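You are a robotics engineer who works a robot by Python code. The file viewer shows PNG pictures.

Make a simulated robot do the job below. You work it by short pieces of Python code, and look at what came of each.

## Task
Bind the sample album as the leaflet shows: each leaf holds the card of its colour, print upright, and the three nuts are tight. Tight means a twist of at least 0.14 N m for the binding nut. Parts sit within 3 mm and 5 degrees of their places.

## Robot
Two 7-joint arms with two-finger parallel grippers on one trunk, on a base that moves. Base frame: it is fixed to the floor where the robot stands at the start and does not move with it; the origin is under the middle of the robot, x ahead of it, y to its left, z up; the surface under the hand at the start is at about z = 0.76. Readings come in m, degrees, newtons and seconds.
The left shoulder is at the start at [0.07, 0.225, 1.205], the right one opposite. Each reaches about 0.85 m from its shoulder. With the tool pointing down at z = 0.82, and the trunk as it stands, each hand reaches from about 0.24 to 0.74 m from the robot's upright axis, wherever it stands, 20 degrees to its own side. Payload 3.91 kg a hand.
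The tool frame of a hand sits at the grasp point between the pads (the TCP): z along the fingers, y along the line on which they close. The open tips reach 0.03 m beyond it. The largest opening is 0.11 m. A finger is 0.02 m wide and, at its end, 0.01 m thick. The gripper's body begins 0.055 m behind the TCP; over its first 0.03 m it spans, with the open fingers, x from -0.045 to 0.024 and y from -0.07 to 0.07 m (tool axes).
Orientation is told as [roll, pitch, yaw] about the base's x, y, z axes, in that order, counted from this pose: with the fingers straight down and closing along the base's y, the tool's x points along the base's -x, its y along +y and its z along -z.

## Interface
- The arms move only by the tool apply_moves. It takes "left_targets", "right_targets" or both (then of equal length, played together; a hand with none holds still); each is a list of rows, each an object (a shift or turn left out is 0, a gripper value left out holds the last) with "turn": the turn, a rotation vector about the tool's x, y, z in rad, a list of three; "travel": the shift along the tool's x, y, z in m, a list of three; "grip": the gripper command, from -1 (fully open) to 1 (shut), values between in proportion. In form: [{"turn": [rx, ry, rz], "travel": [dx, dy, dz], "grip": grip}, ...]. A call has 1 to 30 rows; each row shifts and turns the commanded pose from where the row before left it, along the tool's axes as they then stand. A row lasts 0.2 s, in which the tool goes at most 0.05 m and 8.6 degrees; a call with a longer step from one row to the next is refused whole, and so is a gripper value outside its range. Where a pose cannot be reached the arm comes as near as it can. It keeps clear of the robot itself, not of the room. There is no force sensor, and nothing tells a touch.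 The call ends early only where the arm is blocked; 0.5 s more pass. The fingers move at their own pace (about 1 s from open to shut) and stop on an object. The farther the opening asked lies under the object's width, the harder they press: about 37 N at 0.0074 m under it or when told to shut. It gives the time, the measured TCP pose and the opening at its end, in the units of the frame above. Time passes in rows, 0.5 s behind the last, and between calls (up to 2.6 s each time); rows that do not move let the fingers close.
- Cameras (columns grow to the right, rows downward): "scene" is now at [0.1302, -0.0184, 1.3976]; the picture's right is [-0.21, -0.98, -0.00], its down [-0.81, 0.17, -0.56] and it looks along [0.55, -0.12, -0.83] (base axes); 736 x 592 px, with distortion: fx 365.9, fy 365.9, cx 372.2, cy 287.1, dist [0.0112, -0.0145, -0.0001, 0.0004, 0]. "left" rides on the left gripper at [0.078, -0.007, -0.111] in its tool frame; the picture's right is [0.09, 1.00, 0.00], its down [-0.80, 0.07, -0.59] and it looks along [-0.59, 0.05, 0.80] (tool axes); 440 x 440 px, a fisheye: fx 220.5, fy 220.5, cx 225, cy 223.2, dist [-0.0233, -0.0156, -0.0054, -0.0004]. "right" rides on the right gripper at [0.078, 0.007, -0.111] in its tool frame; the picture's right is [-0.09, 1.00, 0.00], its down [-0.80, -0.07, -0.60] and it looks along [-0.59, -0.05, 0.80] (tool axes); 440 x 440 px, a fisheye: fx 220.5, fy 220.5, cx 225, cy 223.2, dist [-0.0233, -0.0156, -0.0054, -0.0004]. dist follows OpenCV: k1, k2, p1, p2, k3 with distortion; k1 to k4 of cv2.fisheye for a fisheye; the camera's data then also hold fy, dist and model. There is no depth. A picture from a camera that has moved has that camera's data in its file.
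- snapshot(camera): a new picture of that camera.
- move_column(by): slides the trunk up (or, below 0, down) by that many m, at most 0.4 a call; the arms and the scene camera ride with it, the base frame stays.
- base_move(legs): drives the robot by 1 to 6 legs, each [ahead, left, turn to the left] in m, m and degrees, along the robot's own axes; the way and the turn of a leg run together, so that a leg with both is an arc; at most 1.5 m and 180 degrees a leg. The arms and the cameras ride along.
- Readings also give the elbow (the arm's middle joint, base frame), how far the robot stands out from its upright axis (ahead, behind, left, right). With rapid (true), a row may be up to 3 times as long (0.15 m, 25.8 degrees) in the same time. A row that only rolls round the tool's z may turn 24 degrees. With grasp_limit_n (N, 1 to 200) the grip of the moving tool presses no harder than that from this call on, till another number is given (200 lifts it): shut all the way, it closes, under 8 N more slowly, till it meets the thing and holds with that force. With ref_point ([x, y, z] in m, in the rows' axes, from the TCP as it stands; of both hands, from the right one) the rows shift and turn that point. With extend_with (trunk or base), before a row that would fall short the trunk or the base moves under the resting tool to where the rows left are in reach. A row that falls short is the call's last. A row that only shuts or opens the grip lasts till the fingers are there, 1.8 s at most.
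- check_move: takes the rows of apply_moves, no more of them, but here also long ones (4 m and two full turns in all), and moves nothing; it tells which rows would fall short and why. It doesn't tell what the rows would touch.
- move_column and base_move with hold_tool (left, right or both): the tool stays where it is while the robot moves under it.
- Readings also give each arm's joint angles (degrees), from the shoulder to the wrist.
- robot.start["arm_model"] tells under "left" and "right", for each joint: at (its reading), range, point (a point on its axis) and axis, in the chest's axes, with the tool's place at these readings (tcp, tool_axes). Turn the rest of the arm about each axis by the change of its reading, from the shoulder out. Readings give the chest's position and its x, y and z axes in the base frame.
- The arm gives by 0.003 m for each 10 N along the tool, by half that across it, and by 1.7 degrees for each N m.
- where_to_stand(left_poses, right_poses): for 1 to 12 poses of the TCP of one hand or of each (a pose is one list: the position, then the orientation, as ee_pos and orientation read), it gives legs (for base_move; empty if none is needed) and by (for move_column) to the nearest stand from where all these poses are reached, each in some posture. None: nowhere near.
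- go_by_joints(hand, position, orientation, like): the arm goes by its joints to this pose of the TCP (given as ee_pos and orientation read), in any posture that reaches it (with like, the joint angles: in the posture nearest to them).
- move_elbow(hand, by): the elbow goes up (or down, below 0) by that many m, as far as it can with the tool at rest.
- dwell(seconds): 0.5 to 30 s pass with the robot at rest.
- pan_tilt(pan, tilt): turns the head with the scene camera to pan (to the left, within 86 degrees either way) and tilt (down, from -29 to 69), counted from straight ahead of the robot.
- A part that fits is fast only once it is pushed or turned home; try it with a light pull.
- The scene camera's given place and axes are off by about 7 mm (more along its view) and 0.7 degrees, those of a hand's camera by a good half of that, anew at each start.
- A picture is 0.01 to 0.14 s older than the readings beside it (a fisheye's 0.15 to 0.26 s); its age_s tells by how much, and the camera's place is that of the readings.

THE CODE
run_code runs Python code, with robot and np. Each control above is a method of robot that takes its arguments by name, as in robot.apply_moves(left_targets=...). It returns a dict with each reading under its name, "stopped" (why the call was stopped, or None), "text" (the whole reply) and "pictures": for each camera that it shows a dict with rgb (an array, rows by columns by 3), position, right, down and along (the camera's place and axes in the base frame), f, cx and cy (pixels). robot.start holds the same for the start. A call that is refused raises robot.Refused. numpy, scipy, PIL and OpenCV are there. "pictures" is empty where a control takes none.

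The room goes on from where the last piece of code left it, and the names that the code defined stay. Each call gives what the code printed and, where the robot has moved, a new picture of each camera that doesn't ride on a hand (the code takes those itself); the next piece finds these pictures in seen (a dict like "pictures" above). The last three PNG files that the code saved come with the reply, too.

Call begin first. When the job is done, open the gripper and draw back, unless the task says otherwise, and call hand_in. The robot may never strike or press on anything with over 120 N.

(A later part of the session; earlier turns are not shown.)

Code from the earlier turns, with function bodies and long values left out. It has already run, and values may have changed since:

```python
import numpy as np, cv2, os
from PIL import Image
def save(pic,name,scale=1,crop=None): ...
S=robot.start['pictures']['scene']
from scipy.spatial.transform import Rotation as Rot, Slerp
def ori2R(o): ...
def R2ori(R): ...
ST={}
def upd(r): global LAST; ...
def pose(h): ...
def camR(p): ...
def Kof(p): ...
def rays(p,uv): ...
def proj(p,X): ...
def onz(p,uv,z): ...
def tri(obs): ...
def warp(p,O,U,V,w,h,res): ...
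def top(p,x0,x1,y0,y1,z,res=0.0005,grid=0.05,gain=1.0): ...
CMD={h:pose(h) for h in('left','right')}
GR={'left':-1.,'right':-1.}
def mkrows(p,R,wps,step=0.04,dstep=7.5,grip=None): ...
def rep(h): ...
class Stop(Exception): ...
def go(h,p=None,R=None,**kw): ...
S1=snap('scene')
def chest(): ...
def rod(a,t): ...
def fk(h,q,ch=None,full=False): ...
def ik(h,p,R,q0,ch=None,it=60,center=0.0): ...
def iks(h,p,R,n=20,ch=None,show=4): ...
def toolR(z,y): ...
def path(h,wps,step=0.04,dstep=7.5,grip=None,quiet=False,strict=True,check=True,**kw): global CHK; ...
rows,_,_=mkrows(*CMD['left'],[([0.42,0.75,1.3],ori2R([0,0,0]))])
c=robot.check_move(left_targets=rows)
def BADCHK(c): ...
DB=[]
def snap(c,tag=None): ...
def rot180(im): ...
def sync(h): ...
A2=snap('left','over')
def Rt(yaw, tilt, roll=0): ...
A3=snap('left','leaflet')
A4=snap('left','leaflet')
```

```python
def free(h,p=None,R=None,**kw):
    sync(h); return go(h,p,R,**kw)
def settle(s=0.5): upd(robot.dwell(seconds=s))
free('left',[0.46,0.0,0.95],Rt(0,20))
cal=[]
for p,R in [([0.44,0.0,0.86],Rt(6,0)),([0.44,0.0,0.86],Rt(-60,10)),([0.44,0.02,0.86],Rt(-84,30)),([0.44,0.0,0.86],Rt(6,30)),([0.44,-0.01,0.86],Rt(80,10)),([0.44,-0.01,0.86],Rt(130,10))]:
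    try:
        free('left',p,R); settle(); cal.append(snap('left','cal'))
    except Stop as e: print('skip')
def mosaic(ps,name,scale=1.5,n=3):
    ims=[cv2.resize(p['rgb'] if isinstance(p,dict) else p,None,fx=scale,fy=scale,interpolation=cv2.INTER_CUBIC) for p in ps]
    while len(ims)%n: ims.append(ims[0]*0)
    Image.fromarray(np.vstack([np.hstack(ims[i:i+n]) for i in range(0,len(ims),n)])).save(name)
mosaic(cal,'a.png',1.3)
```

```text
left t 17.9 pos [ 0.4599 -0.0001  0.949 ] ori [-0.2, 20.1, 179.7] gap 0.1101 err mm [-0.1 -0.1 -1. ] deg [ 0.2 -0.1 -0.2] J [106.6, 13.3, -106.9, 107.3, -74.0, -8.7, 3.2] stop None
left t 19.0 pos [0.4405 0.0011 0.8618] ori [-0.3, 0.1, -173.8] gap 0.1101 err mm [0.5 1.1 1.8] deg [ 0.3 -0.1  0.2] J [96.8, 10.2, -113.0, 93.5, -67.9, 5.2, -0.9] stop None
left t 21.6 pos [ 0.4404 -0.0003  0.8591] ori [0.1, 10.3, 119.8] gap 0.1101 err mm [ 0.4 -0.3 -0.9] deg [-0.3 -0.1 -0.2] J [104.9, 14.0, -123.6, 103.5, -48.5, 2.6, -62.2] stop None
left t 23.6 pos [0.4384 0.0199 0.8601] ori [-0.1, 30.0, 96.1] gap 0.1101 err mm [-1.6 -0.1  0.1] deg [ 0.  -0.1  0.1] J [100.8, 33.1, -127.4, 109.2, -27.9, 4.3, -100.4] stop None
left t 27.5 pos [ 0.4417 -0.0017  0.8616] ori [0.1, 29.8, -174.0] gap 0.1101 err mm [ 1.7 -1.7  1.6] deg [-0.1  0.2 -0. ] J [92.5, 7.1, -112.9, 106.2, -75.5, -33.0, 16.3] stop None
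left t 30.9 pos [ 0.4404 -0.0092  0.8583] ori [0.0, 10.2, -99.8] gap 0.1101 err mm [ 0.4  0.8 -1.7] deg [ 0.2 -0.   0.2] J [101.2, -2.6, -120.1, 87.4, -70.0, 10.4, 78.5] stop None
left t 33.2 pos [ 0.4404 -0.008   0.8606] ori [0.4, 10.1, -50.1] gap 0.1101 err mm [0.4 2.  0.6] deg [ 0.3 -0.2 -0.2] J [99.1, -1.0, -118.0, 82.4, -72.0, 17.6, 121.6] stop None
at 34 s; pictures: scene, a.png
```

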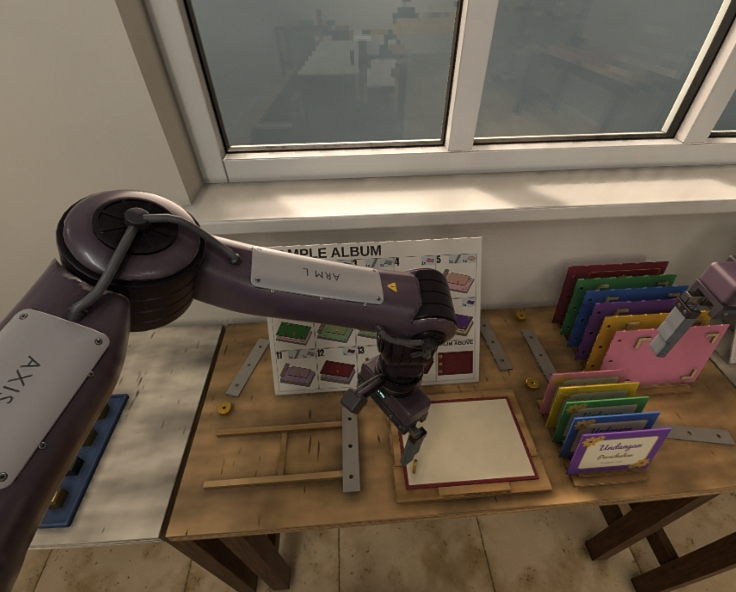

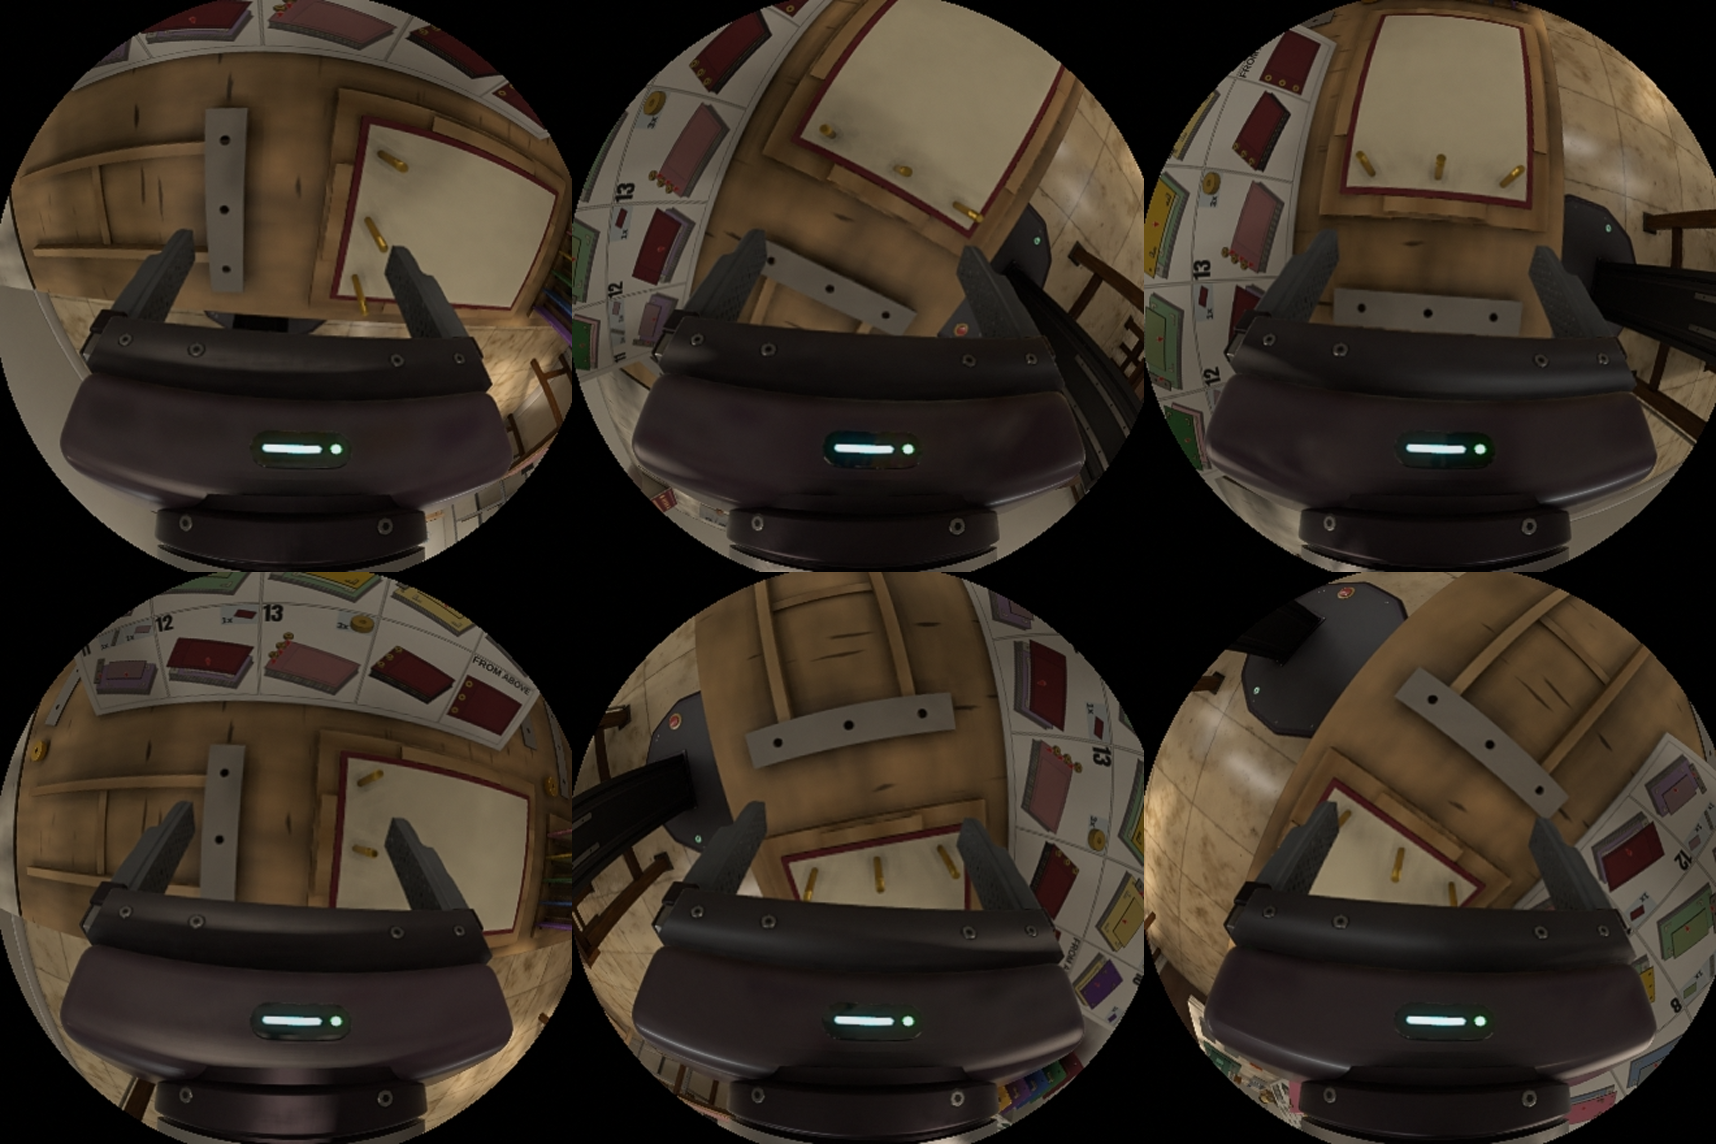

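```python
from scipy.optimize import least_squares
# mount as given
for p in cal[:3]:
    print(p['tR'].T@(p['position']-p['tp']), Rot.from_matrix(p['tR'].T@camR(p)).as_rotvec(degrees=True))
def mp(i,x,y,s=1.3,n=3): return ((x-(i%n)*440*s+.5)/s-.5,(y-(i//n)*440*s+.5)/s-.5)
H={'far':[(0,225,140),(1,771,260),(2,1361,308),(3,224,772),(4,922,713),(5,1539,790)],
   'mid':[(0,224,209),(1,829,288),(2,1427,313),(3,219,839),(4,848,725),(5,1489,744)],
   'near':[(0,226,269),(1,885,314),(2,1493,317),(4,778,742),(5,1432,699)]}
for k,v in H.items(): print(k,tri([(cal[i],np.array(mp(i,x,y))) for i,x,y in v]))
print('page corner',tri([(cal[i],np.array(mp(i,x,y))) for i,x,y in [(0,369,124),(1,802,137),(2,1347,187),(3,347,757),(4,968,828)]]))
print('leaflet nut',tri([(cal[i],np.array(mp(i,x,y))) for i,x,y in [(1,654,102),(2,1211,183),(3,362,623),(4,1097,839)]]+[(A4,np.array((400,577))/2.5)]))
print('leaflet a',tri([(A3,np.array((846,121))*0+np.array((1003,0))*0+np.array((532,138))/2.5),(A4,np.array((101,237))/2.5),(S1,np.array((341/3+200,345/3+150)))]))
print('leaflet b',tri([(A3,np.array((920,232))/2.5),(A4,np.array((433,143))/2.5),(S1,np.array((594/3+200,335/3+150)))]))
print('leaflet c',tri([(A3,np.array((513,362))/2.5),(A4,np.array((102,408))/2.5),(S1,np.array((350/3+200,478/3+150)))]))
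```

```text
[ 0.0793 -0.0081 -0.1112] [-29.5886 -27.0004  82.009 ]
[ 0.0772 -0.0058 -0.1125] [-29.4811 -27.0904  81.882 ]
[ 0.0786 -0.0069 -0.1119] [-29.544  -26.8975  81.9452]
far (array([0.4903, 0.0607, 0.7668]), [[0.6, -0.6], [-0.6, -0.4], [-0.7, 2.4], [0.5, 1.7], [-0.4, 1.0], [0.1, 0.6]])
mid (array([0.4354, 0.0551, 0.7657]), [[0.9, -0.4], [-0.0, -0.5], [-0.5, 2.4], [0.4, 1.7], [0.2, 0.5], [0.4, 0.8]])
near (array([0.3801, 0.0492, 0.7653]), [[0.8, -0.4], [0.4, -0.2], [-0.5, 2.3], [-0.5, 1.1], [0.0, 0.5]])
page corner (array([ 0.5225, -0.0363,  0.7662]), [[0.4, -0.5], [-3.0, -0.4], [-2.5, 2.3], [0.5, 0.9], [-4.3, 2.7]])
leaflet nut (array([ 0.6075, -0.0198,  0.8419]), [[-1.1, 2.2], [-1.3, 2.4], [0.2, 1.8], [-1.2, 2.7], [1.1, -1.8]])
leaflet a (array([0.6706, 0.1306, 0.9936]), [[0.9, 4.2], [-1.3, -0.9], [0.1, -1.3]])
leaflet b (array([ 0.6829, -0.0257,  0.9969]), [[0.8, 2.8], [-2.3, 0.0], [0.3, -1.5]])
leaflet c (array([0.6308, 0.1267, 0.9188]), [[0.0, 2.9], [-0.6, 0.7], [0.1, -1.8]])
at 34 s; pictures: none, as the robot has not moved
```

```python
Ls=[p for p in DB if p['cam']=='left']
mt=np.array([p['tR'].T@(p['position']-p['tp']) for p in Ls]); print(mt, mt.mean(0), mt.std(0))
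# gripper mask for hand cams (True = free view)
def handmask(cam,gap=0.11):
    m=np.zeros((440,440),np.uint8); cv2.circle(m,(225,223),214,1,-1)
    if cam=='left':
        cv2.fillPoly(m,[np.array([(55,270),(70,232),(108,192),(140,170),(155,173),(155,205),(135,243),(312,253),(292,205),(294,184),(315,186),(345,212),(375,255),(402,340),(400,440),(40,440),(40,330)])],0)
    else:
        cv2.fillPoly(m,[np.array([(65,290),(78,255),(108,215),(132,190),(152,192),(154,220),(137,260),(306,248),(287,205),(287,180),(310,180),(340,205),(368,248),(385,340),(385,440),(50,440),(52,340)])],0)
    return m
def gray(im): return cv2.cvtColor(im,cv2.COLOR_RGB2GRAY).astype(np.float32)
def patch(p,X,U,V,half,res):
    g=(np.arange(-half,half+1))*res
    P=X+g[None,:,None]*U+g[:,None,None]*V
    q=proj(p,P.reshape(-1,3)).reshape(len(g),len(g),2).astype(np.float32)
    if 'g' not in p: p['g']=gray(p['rgb'])
    if 'mask' not in p: p['mask']=handmask(p['cam']) if p['cam']!='scene' else np.ones(p['g'].shape,np.uint8)
    ok=cv2.remap(p['mask'],q[...,0],q[...,1],cv2.INTER_NEAREST).min()>0
    sc=np.linalg.svd(np.array([q[half,half+1]-q[half,half],q[half+1,half]-q[half,half]]))[1]
    return cv2.remap(p['g'],q[...,0],q[...,1],cv2.INTER_CUBIC),ok,sc
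def subpix(c):
    iy,ix=np.unravel_index(c.argmax(),c.shape)
    if not(0<iy<c.shape[0]-1 and 0<ix<c.shape[1]-1): return None
    dx=(c[iy,ix-1]-c[iy,ix+1])/(2*(c[iy,ix-1]-2*c[iy,ix]+c[iy,ix+1])); dy=(c[iy-1,ix]-c[iy+1,ix])/(2*(c[iy-1,ix]-2*c[iy,ix]+c[iy+1,ix]))
    return ix+dx,iy+dy,c[iy,ix]
def track(views,X,U,V,half=12,srch=9,res=0.0008,thr=0.85):
    ps=[(p,)+patch(p,X,U,V,half+srch,res) for p in views]
    ps=[a for a in ps if a[2] and a[3][1]>0.33]
    if len(ps)<2: return []
    ref=max(ps,key=lambda a:a[3][1]); T=cv2.GaussianBlur(ref[1],(0,0),1.2)[srch:-srch,srch:-srch]; obs=[(ref[0],proj(ref[0],X)[0])]
    for a in ps:
        if a is ref: continue
        s=subpix(cv2.matchTemplate(cv2.GaussianBlur(a[1],(0,0),1.0),T,cv2.TM_CCOEFF_NORMED))
        if s and s[2]>thr: obs.append((a[0],proj(a[0],X+(s[0]-srch)*res*U+(s[1]-srch)*res*V)[0]))
    return obs if len(obs)>1 else []
a,b,c=np.array([0.6075,-0.0198,0.8419]),np.array([0.6706,0.1306,0.9936]),np.array([0.6829,-0.0257,0.9969])
LU=np.array([np.sin(np.radians(6.2)),-np.cos(np.radians(6.2)),0]); LV=(a-c)-LU*((a-c)@LU); LV/=np.linalg.norm(LV); LO=a-LU*0.22-LV*0.19
print(LV)
seeds=[]
im=warp(A3,LO,LU,LV,0.42,0.28,0.0008)
im2=warp(S1,LO,LU,LV,0.42,0.28,0.0008)
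for u,v in cv2.goodFeaturesToTrack(gray(im2),120,0.05,14,blockSize=7)[:,0]:
    seeds.append((LO+LU*u*0.0008+LV*v*0.0008,LU,LV))
ex,ey=np.eye(3)[:2]
for X in [(0.4903,0.0607,0.766),(0.4354,0.0551,0.766),(0.3801,0.0492,0.766),(0.5225,-0.0363,0.769),(0.378,-0.051,0.769),(0.543,-0.243,0.769),(0.398,-0.258,0.769),(0.545,0.058,0.76),(0.45,0.005,0.76),(0.4984,0.3032,0.769)]:
    seeds.append((np.array(X),ex,ey))
tracks=[(s[0],track(Ls,*s)) for s in seeds]; tracks=[t for t in tracks if len(t[1])>=3]
print(len(tracks),sum(len(t[1]) for t in tracks))
save(np.vstack([im,im2]),'a.png',2)
```

```text
[[ 0.0793 -0.0055 -0.1114]
 [ 0.0781 -0.0074 -0.1099]
 [ 0.078  -0.0078 -0.1121]
 [ 0.0779 -0.0075 -0.113 ]
 [ 0.0793 -0.0081 -0.1112]
 [ 0.0772 -0.0058 -0.1125]
 [ 0.0786 -0.0069 -0.1119]
 [ 0.0778 -0.0087 -0.1106]
 [ 0.08   -0.0066 -0.1127]
 [ 0.0792 -0.0079 -0.112 ]] [ 0.0785 -0.0072 -0.1117] [0.0008 0.001  0.0009]
[-0.4298 -0.0467 -0.9017]
28 108
at 34 s; pictures: a.png
```

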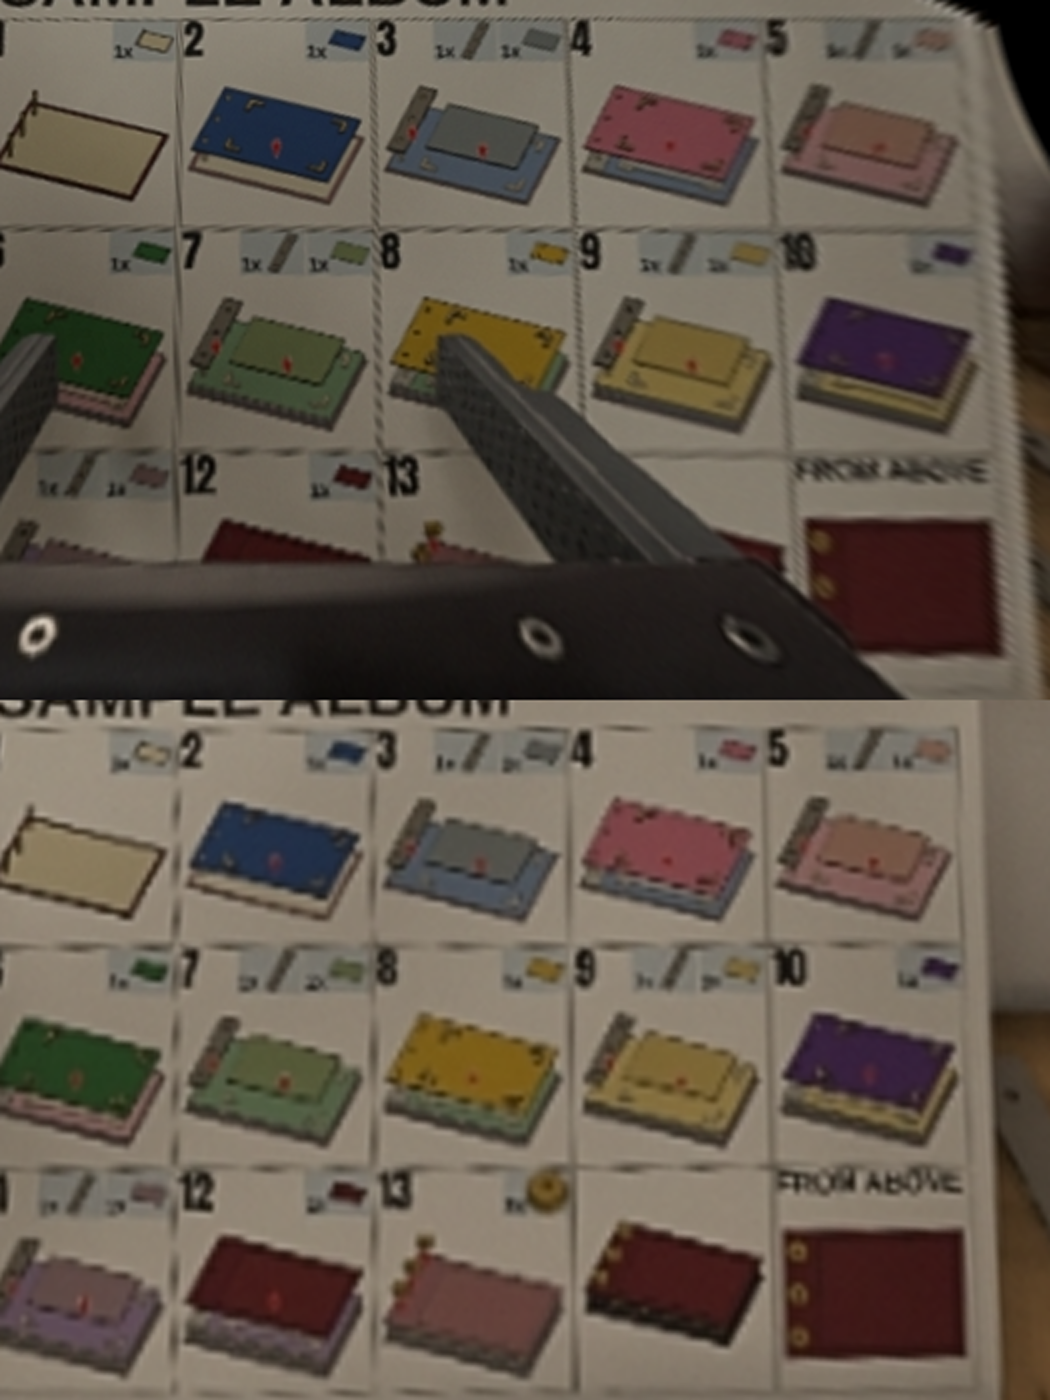

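```python
MC={'left':np.zeros(6),'right':np.zeros(6),'scene':np.zeros(6)}
def corr(p,m=None,d=None):
    if 'pos0' not in p: p['pos0']=np.array(p['position'],float); U,_,Vt=np.linalg.svd(camR(p)); p['R0']=U@Vt
    m=MC[p['cam']] if m is None else m
    R=p['R0']@Rot.from_rotvec(m[3:]).as_matrix(); t=p['pos0']+p['R0']@m[:3]
    if d is not None: t=t+d[:3]; R=Rot.from_rotvec(d[3:]).as_matrix()@R
    p['position']=t; p['right'],p['down'],p['along']=R.T
    return p
def BA(tracks,cams,sp=0.0007,sr=0.001,spx=0.3,verbose=True):
    views={}
    for X,obs in tracks:
        for p,uv in obs: views[p['idx']]=p
    vs=list(views.values()); vi={p['idx']:i for i,p in enumerate(vs)}
    O=[[] for _ in vs]
    for j,(X,obs) in enumerate(tracks):
        for p,uv in obs: O[vi[p['idx']]].append((j,uv[0],uv[1]))
    O=[np.array(o) for o in O]; nc=len(cams)*6; nv=len(vs)*6
    x0=np.r_[np.concatenate([MC[c] for c in cams]),np.zeros(nv),np.concatenate([t[0] for t in tracks])]
    sig=np.r_[[sp]*3,[sr]*3]
    def f(x):
        ms={c:x[6*i:6*i+6] for i,c in enumerate(cams)}; D=x[nc:nc+nv].reshape(-1,6); P=x[nc+nv:].reshape(-1,3); r=[]
        for i,p in enumerate(vs):
            corr(p,ms.get(p['cam']),D[i]); r.append(((proj(p,P[O[i][:,0].astype(int)])-O[i][:,1:])/spx).ravel())
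        r=np.concatenate(r); r=np.sign(r)*np.sqrt(2*(np.sqrt(1+r*r)-1))
        return np.r_[r,(D/sig).ravel(),x[:nc]/np.tile([.005]*3+[.012]*3,len(cams))]
    s=least_squares(f,x0,x_scale=0.001,max_nfev=40); x=s.x; f(x)
    C=np.sqrt(np.diag(np.linalg.pinv(s.jac.T@s.jac)))
    D=x[nc:nc+nv].reshape(-1,6); P=x[nc+nv:].reshape(-1,3)
    for i,c in enumerate(cams): print(c,'mount mm',x[6*i:6*i+3]*1e3,'+-',C[6*i:6*i+3]*1e3,'deg',np.degrees(x[6*i+3:6*i+6]),'+-',np.degrees(C[6*i+3:6*i+6]))
    for i,p in enumerate(vs):
        e=proj(p,P[O[i][:,0].astype(int)])-O[i][:,1:]
        s_=''
        if p['cam']!='scene': s_='read-cam %s'%np.round((p['tp']+p['tR']@MNT[p['cam']]-p['pos0'])*1e3,1)
        if verbose: print(p['idx'],p['cam'],len(e),'med px %.2f'%np.median(np.linalg.norm(e,axis=1)),np.round(D[i,:3]*1e3,1),np.round(np.degrees(D[i,3:]),2),s_)
    return {c:x[6*i:6*i+6] for i,c in enumerate(cams)},P,{p['idx']:D[i] for i,p in enumerate(vs)}
MNT={'left':np.array([0.0783,-0.007,-0.1114]),'right':np.array([0.0783,0.007,-0.1114])}
ms,P,D=BA(tracks,['left'])
print(P[-10:])
```

```text
left mount mm [0.7299 0.8397 3.3839] +- [0.5045 0.5246 0.6643] deg [-0.3708 -0.2155  0.1608] +- [0.0988 0.098  0.1181]
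9 left 10 med px 0.08 [ 0.1  0.7 -0.4] [ 0.02  0.01 -0.02] read-cam [ 1.2 -0.  -0.7]
0 left 13 med px 0.08 [ 0.5 -0.   0.2] [-0.   -0.02  0.01] read-cam [ 1.  -1.5  0. ]
5 left 15 med px 0.05 [ 0.5 -0.4  0.2] [-0.   -0.02  0.  ] read-cam [ 1.7 -0.6 -0.9]
7 left 20 med px 0.06 [-0.1 -0.2  0.8] [-0.01 -0.01  0.02] read-cam [ 0.2 -1.7  1. ]
8 left 17 med px 0.08 [-0.7  0.3 -0.6] [ 0.01  0.02 -0.02] read-cam [-0.6 -1.3 -1.6]
6 left 10 med px 0.08 [0.2 0.1 0.4] [ 0.01 -0.01 -0.01] read-cam [ 0.1  0.  -0.6]
3 left 3 med px 0.05 [-0.1 -0.1 -0.1] [ 0.    0.   -0.01] read-cam [ 1.7 -0.5 -0.2]
2 left 4 med px 0.06 [ 0.2  0.3 -0.3] [0.02 0.   0.01] read-cam [ 0.8 -0.7  0. ]
4 left 9 med px 0.11 [-0.8 -0.3 -0.4] [-0.01  0.01  0.03] read-cam [-0.8 -1.2  0.2]
1 left 7 med px 0.13 [ 0.3 -0.5  0.3] [-0.03 -0.01  0.01] read-cam [ 0.3 -0.4  1.5]
[[ 0.5688  0.1342  0.8043]
 [ 0.5587  0.0612  0.774 ]
 [ 0.5953 -0.0439  0.8175]
 [ 0.4876  0.0566  0.7763]
 [ 0.4353  0.0516  0.7767]
 [ 0.3839  0.0468  0.7765]
 [ 0.5174 -0.0359  0.7739]
 [ 0.3798 -0.0459  0.7736]
 [ 0.5393  0.0554  0.7615]
 [ 0.4489  0.0024  0.7611]]
at 34 s; pictures: none, as the robot has not moved
```

```python
MC['left']=ms['left']
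for p in Ls: corr(p,None,D.get(p['idx']))
def snap(c,tag=None):
    r=upd(robot.snapshot(camera=c)); p=r['pictures'][c]
    p['cam']=c; p['tag']=tag; p['idx']=len(DB); p['st']=dict(ST)
    if c!='scene': p['tp'],p['tR']=pose(c)
    corr(p); DB.append(p); return p
# left: a few more views on the way
for p,R in [([0.45,0.12,0.90],Rt(60,10)),([0.50,0.24,0.88],Rt(6,20)),([0.46,0.22,0.84],Rt(6,5)),([0.42,0.28,1.0],Rt(6,10))]:
    try:
        free('left',p,R); settle(); cal.append(snap('left','cal'))
    except Stop as e: print('skip')
mosaic(cal[-4:],'b.png',1.6,2)
calr=[]
sync('right')
path('right',[([0.45,-0.35,1.07],ori2R([0,0,90])),([0.45,-0.2,1.02],ori2R([0,0,180]))])
for p,R in [([0.45,-0.15,0.92],Rt(6,25)),([0.44,-0.05,0.87],Rt(6,10)),([0.44,-0.02,0.87],Rt(60,20)),([0.44,-0.03,0.87],Rt(96,30)),([0.44,0.0,0.87],Rt(-50,5)),([0.44,0.0,0.87],Rt(-100,10))]:
    try:
        free('right',p,R); settle(); calr.append(snap('right','cal'))
    except Stop as e: print('skip')
mosaic(calr,'a.png',1.3)
```

```text
left t 36.2 pos [0.4476 0.1216 0.899 ] ori [0.1, 9.6, -120.1] gap 0.1101 err mm [-2.4  1.6 -1. ] deg [-0.4  0.1 -0.1] J [116.1, 18.7, -129.8, 109.1, -61.5, 8.3, 54.5] stop None
left t 38.8 pos [0.5017 0.2382 0.8806] ori [0.0, 20.6, -174.1] gap 0.1101 err mm [ 1.7 -1.8  0.6] deg [ 0.1 -0.6 -0.1] J [107.0, 51.1, -125.8, 112.0, -55.9, -16.8, -27.3] stop None
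left t 40.4 pos [0.4615 0.2188 0.8399] ori [-0.2, 4.9, -173.9] gap 0.1101 err mm [ 1.5 -1.2 -0.1] deg [0.2 0.1 0.1] J [101.4, 45.0, -124.5, 106.5, -60.5, -4.1, -24.7] stop None
left t 42.4 pos [0.4202 0.281  0.9996] ori [-0.1, 9.8, -174.1] gap 0.1101 err mm [ 0.2  1.  -0.4] deg [ 0.1  0.2 -0.1] J [127.4, 66.2, -120.8, 125.4, -80.3, 5.0, -27.5] stop None
right t 49.0 pos [ 0.4487 -0.1991  1.0198] ori [0.0, 0.0, 180.0] gap 0.1099 err mm [-1.3  0.9 -0.2] deg [-0. -0.  0.] J [-43.5, 141.6, 46.6, 114.0, -65.8, 27.2, -22.2] stop None
right t 50.3 pos [ 0.449  -0.1514  0.9192] ori [0.4, 24.8, -174.0] gap 0.1099 err mm [-1.  -1.4 -0.8] deg [-0.4  0.2 -0.2] J [-56.8, 144.2, 43.0, 127.6, -48.5, -18.0, -13.8] stop None
CHECK: right hand would fall short: row 1, 2, 3 (row 1: joint 1, 2 at its end (1 is at the shoulder); short by 0.004 m and 0.0 degrees; another posture of the arm reaches the last pose; with extend_with the robot looks for a place from which the rows are in reach)
skip
CHECK: right hand would fall short: row 5, 6, 7, 8 (row 5: joint 1, 2 at its end (1 is at the shoulder); short by 0.019 m and 7.0 degrees; another posture of the arm reaches the last pose; with extend_with the robot looks for a place from which the rows are in reach)
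skip
CHECK: right hand would fall short: row 11, 12, 13 (row 11: joint 1, 2 at its end (1 is at the shoulder); short by 0.007 m and 3.0 degrees; another posture of the arm reaches the last pose; with extend_with the robot looks for a place from which the rows are in reach)
skip
CHECK: right hand would fall short: row 2, 3, 4, 5, 6, 7, 8 (row 2: joint 1, 2 at its end (1 is at the shoulder); short by 0.015 m and 5.0 degrees; another posture of the arm reaches the last pose; with extend_with the robot looks for a place from which the rows are in reach)
skip
CHECK: right hand would fall short: row 3, 4, 5, 6, 7, 8, 9, 10, 11, 12, 13, 14, 15 (row 3: joint 1, 2 at its end (1 is at the shoulder); short by 0.011 m and 6.0 degrees; another posture of the arm reaches the last pose; with extend_with the robot looks for a place from which the rows are in reach)
skip
at 51 s; pictures: scene, b.png, a.png
```

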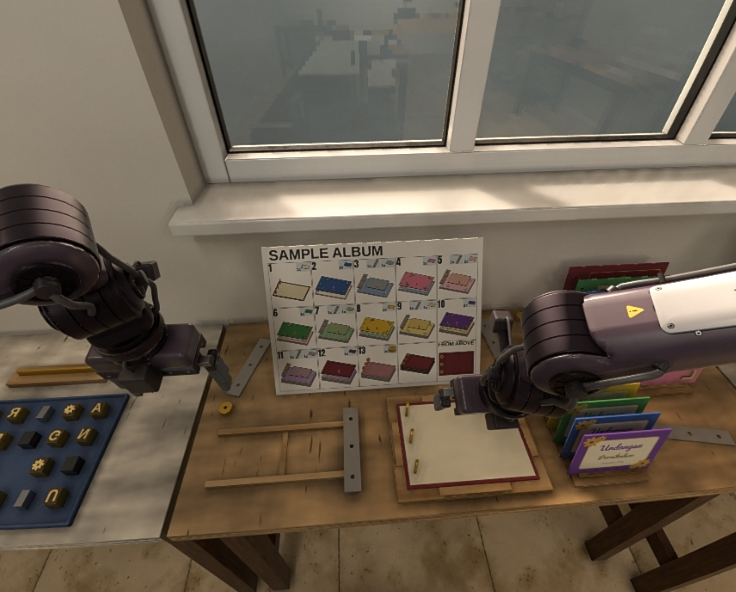

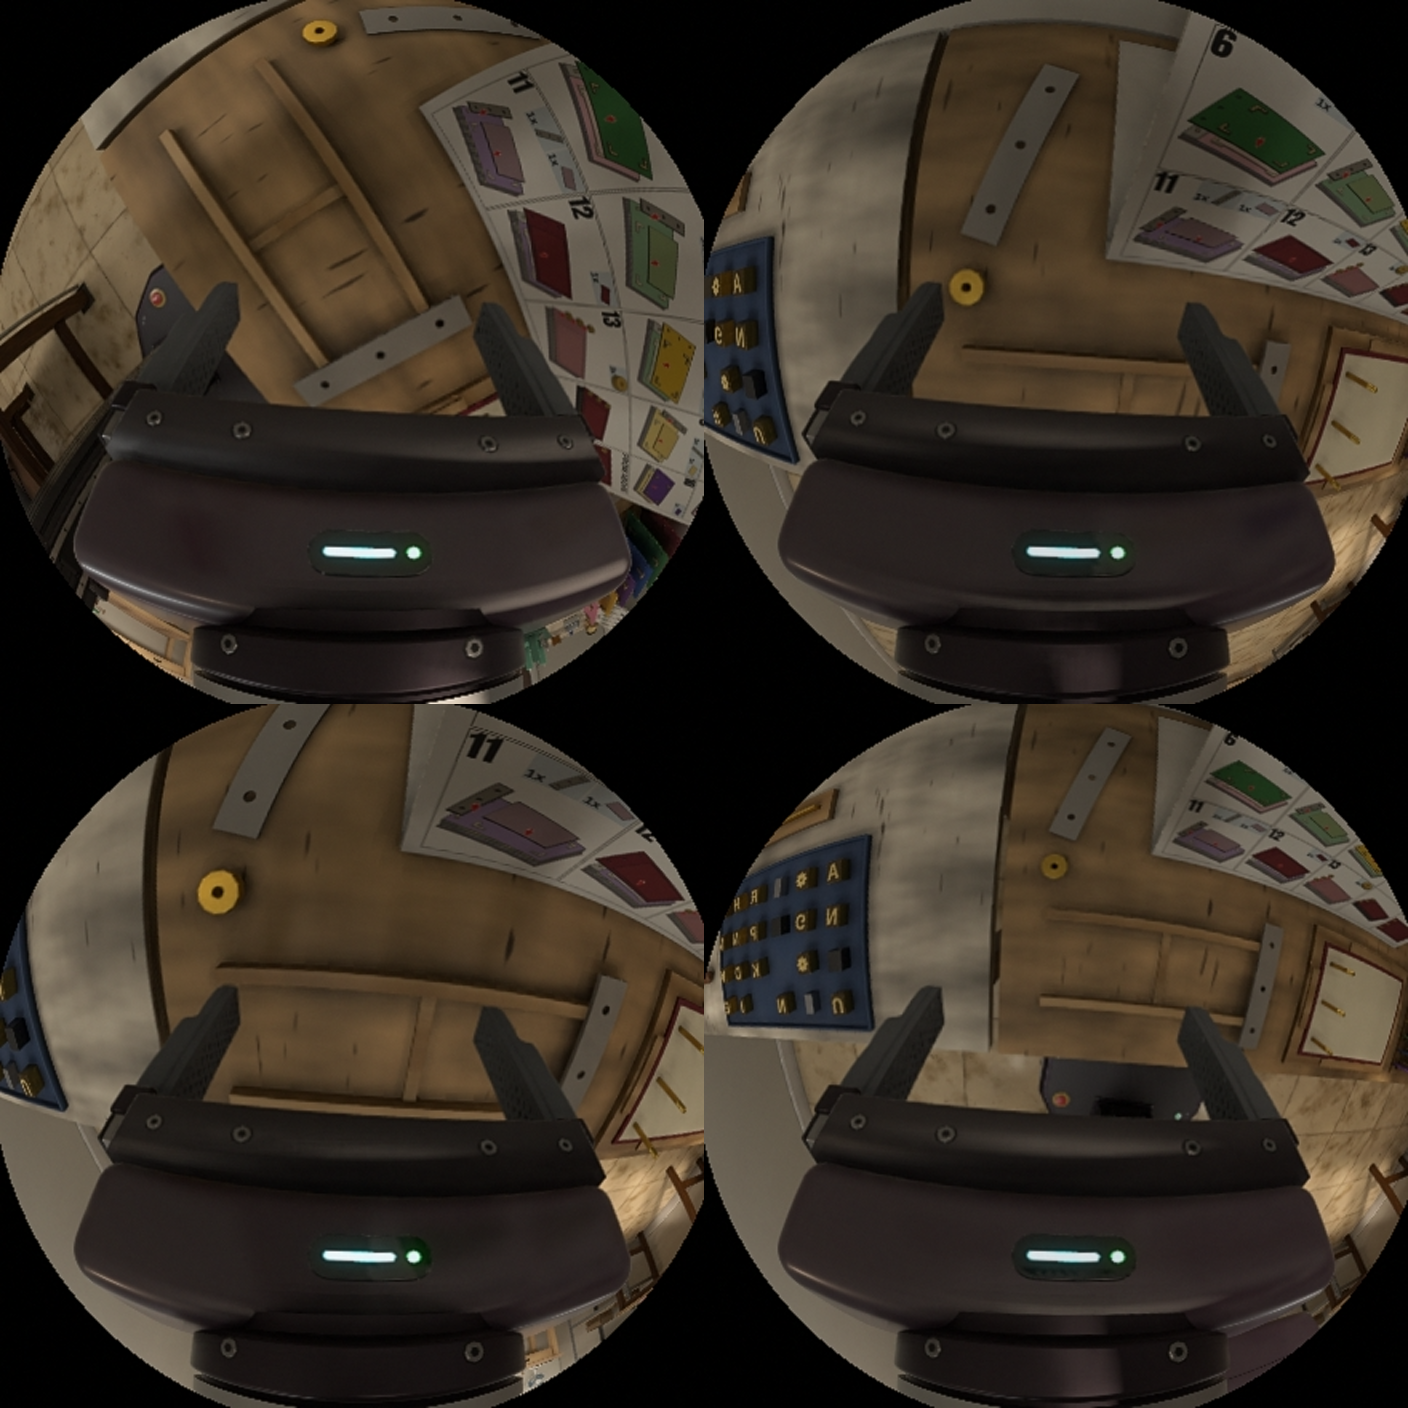

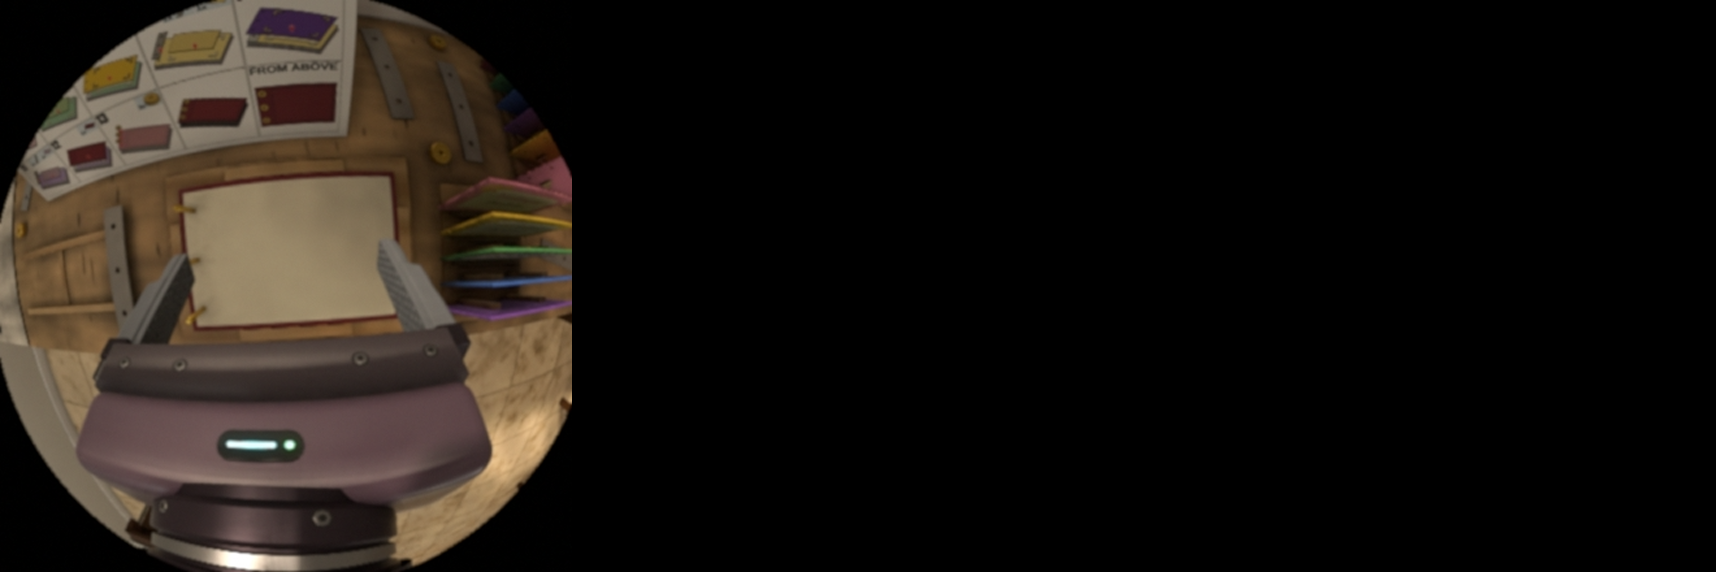

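```python
free('right',[0.42,-0.33,1.06],Rt(6,10))
o=iks('right',[0.42,-0.33,1.06],Rt(6,10),n=30,show=6)
o=iks('right',[0.44,-0.05,0.87],Rt(6,10),n=30,show=6)
print(ST['right_elbow'],ST['chest position'])
```

```text
right t 52.5 pos [ 0.4206 -0.3301  1.0581] ori [-0.1, 10.3, -173.7] gap 0.1099 err mm [ 0.6 -0.1 -1.9] deg [ 0.1 -0.3  0.3] J [-14.6, 116.9, 25.5, 122.5, -73.9, 20.0, -49.3] stop None
  mg 20 [ -9. 127.  14. 122. -62.  25. -46.] elbow [ 0.12 -0.46  1.38]
  mg 0 [152. -23. 136. 124.  49.  29.  -8.] elbow [ 0.21 -0.12  1.44]
  mg 0 [ 150.   70. -136.  120.  -84.   16.  -52.] elbow [ 0.14 -0.5   1.3 ]
  mg 17 [  97.   22. -112.  106.  -67.   -9.  -13.] elbow [ 0.35 -0.32  1.23]
  mg 5 [   4.   -8.  -18.  111.  -27. -110. -143.] elbow [ 0.11 -0.17  0.91]
  mg 0 [  25.   15.  -54.  108.   59. -115.  171.] elbow [ 0.2  -0.28  0.94]
[0.1271, -0.4902, 1.3362] [0.0034, 0.001, 1.2023]
at 52 s; pictures: scene
```

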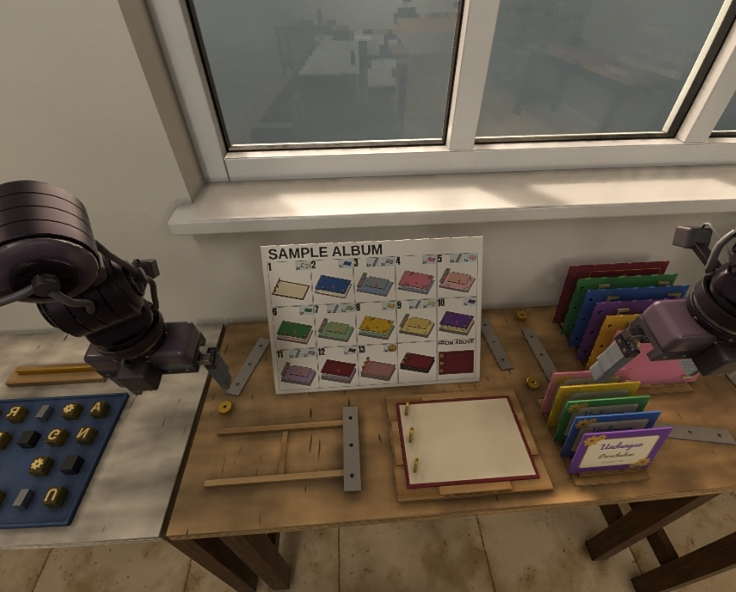

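```python
def jpath(h,q1,n=10):
    q0=np.array(ST[h+'_joint angles'])
    for s in np.linspace(0,1,n):
        P,RR,pts,_=fk(h,q0+(np.array(q1)-q0)*s,full=True); print(np.round(P,2),'z',np.round(RR[:,2],1),'elb',np.round(pts[3],2),'wr',np.round(pts[5],2))
q,e,mg=ik('right',np.array([0.42,-0.2,1.06]),Rt(6,10),[130,40,-120,115,-70,10,-20],center=0.3); print(q,e,mg)
jpath('right',q)
def gj(h,p,R,like):
    r=upd(robot.go_by_joints(hand=h,position=list(map(float,p)),orientation=list(map(float,R2ori(R))),like=list(map(float,like))))
    CMD[h]=(np.array(p,float),R); rep(h)
    if r['stopped']: print(r['text']); raise Stop()
```

```text
[ 133.5696   52.1028 -116.0083  124.6893  -78.5959   17.6209  -26.0766] 1.0036156943690759e-12 5.4041452078523236
[ 0.42 -0.33  1.06] z [ 0.2  0.  -1. ] elb [ 0.12 -0.49  1.34] wr [ 0.38 -0.33  1.25]
[ 0.4  -0.35  1.06] z [ 0.2  0.1 -1. ] elb [ 0.08 -0.5   1.31] wr [ 0.36 -0.37  1.24]
[ 0.4  -0.35  1.05] z [ 0.2  0.2 -0.9] elb [ 0.07 -0.52  1.27] wr [ 0.35 -0.39  1.23]
[ 0.4  -0.33  1.04] z [ 0.2  0.3 -0.9] elb [ 0.07 -0.52  1.23] wr [ 0.35 -0.39  1.21]
[ 0.41 -0.28  1.03] z [ 0.2  0.4 -0.9] elb [ 0.1  -0.52  1.2 ] wr [ 0.37 -0.36  1.2 ]
[ 0.41 -0.24  1.03] z [ 0.2  0.5 -0.9] elb [ 0.13 -0.52  1.19] wr [ 0.38 -0.33  1.2 ]
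[ 0.41 -0.2   1.04] z [ 0.1  0.5 -0.9] elb [ 0.17 -0.5   1.2 ] wr [ 0.39 -0.28  1.2 ]
[ 0.41 -0.17  1.04] z [ 0.1  0.4 -0.9] elb [ 0.2  -0.49  1.23] wr [ 0.39 -0.24  1.22]
[ 0.41 -0.17  1.05] z [ 0.1  0.2 -1. ] elb [ 0.22 -0.47  1.28] wr [ 0.39 -0.21  1.23]
[ 0.42 -0.2   1.06] z [ 0.2  0.  -1. ] elb [ 0.22 -0.45  1.33] wr [ 0.39 -0.2   1.25]
at 52 s; pictures: none, as the robot has not moved
```

```python
gj('right',[0.42,-0.2,1.06],Rt(6,10),q)
for p,R in [([0.45,-0.15,0.92],Rt(6,45)),([0.44,-0.05,0.87],Rt(6,10)),([0.44,-0.02,0.87],Rt(60,20)),([0.44,-0.03,0.87],Rt(96,30)),([0.44,-0.03,0.87],Rt(130,15)),([0.44,-0.03,0.87],Rt(6,30)),([0.44,0.0,0.87],Rt(-50,5)),([0.44,0.0,0.87],Rt(-100,3))]:
    try:
        free('right',p,R); settle(); calr.append(snap('right','cal'))
    except Stop as e: print('skip')
mosaic(calr,'a.png',1.0)
```

```text
right t 58.1 pos [ 0.4199 -0.1999  1.0595] ori [0.1, 9.8, -174.2] gap 0.1099 err mm [-0.1  0.1 -0.5] deg [-0.1  0.2 -0.2] J [137.5, 51.0, -119.9, 126.2, -76.0, 18.8, -24.3] stop None
right t 59.6 pos [ 0.4495 -0.149   0.9216] ori [-0.2, 45.2, -173.9] gap 0.1099 err mm [-0.5  1.   1.6] deg [ 0.2 -0.2  0.2] J [104.7, 51.1, -125.7, 134.8, -45.6, -52.1, -28.9] stop None
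right t 61.9 pos [ 0.4412 -0.0501  0.8693] ori [0.4, 10.2, -174.2] gap 0.1099 err mm [ 1.2 -0.1 -0.7] deg [-0.4 -0.2 -0.3] J [96.3, 22.3, -110.7, 107.2, -68.9, -10.0, -12.1] stop None
right t 65.2 pos [ 0.4374 -0.0197  0.8712] ori [-0.5, 20.1, -120.1] gap 0.1099 err mm [-2.6  0.3  1.2] deg [0.3 0.4 0.1] J [98.6, 29.9, -116.4, 112.0, -47.4, -7.6, -71.4] stop None
right t 67.2 pos [ 0.4402 -0.0332  0.8698] ori [0.1, 30.2, -83.6] gap 0.1099 err mm [ 0.2 -3.2 -0.2] deg [ 0.2 -0.1  0.3] J [99.3, 36.1, -121.8, 106.4, -35.3, 13.3, -114.8] stop None
right t 69.1 pos [ 0.4407 -0.0281  0.8709] ori [-0.4, 14.8, -50.0] gap 0.1099 err mm [0.7 1.9 0.9] deg [-0.4  0.2  0.1] J [107.9, 16.4, -128.5, 97.4, -45.0, 24.3, -137.8] stop None
right t 73.7 pos [ 0.4403 -0.0307  0.8698] ori [-0.3, 30.2, -173.9] gap 0.1099 err mm [ 0.3 -0.7 -0.2] deg [ 0.3 -0.2  0.3] J [92.7, 20.5, -112.1, 115.5, -67.5, -37.0, -3.7] stop None
right t 76.5 pos [0.4413 0.0009 0.8681] ori [0.2, 4.8, 129.9] gap 0.1099 err mm [ 1.3  0.9 -1.9] deg [ 0.   0.3 -0.1] J [98.9, 7.1, -113.5, 93.9, -70.6, 3.9, 46.3] stop None
right t 78.8 pos [ 0.4382 -0.0005  0.8705] ori [-0.1, 3.1, 79.8] gap 0.1099 err mm [-1.8 -0.5  0.5] deg [-0.1 -0.1 -0.2] J [97.6, 7.9, -111.7, 92.1, -72.2, 6.7, 93.8] stop None
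at 79 s; pictures: scene, a.png
```

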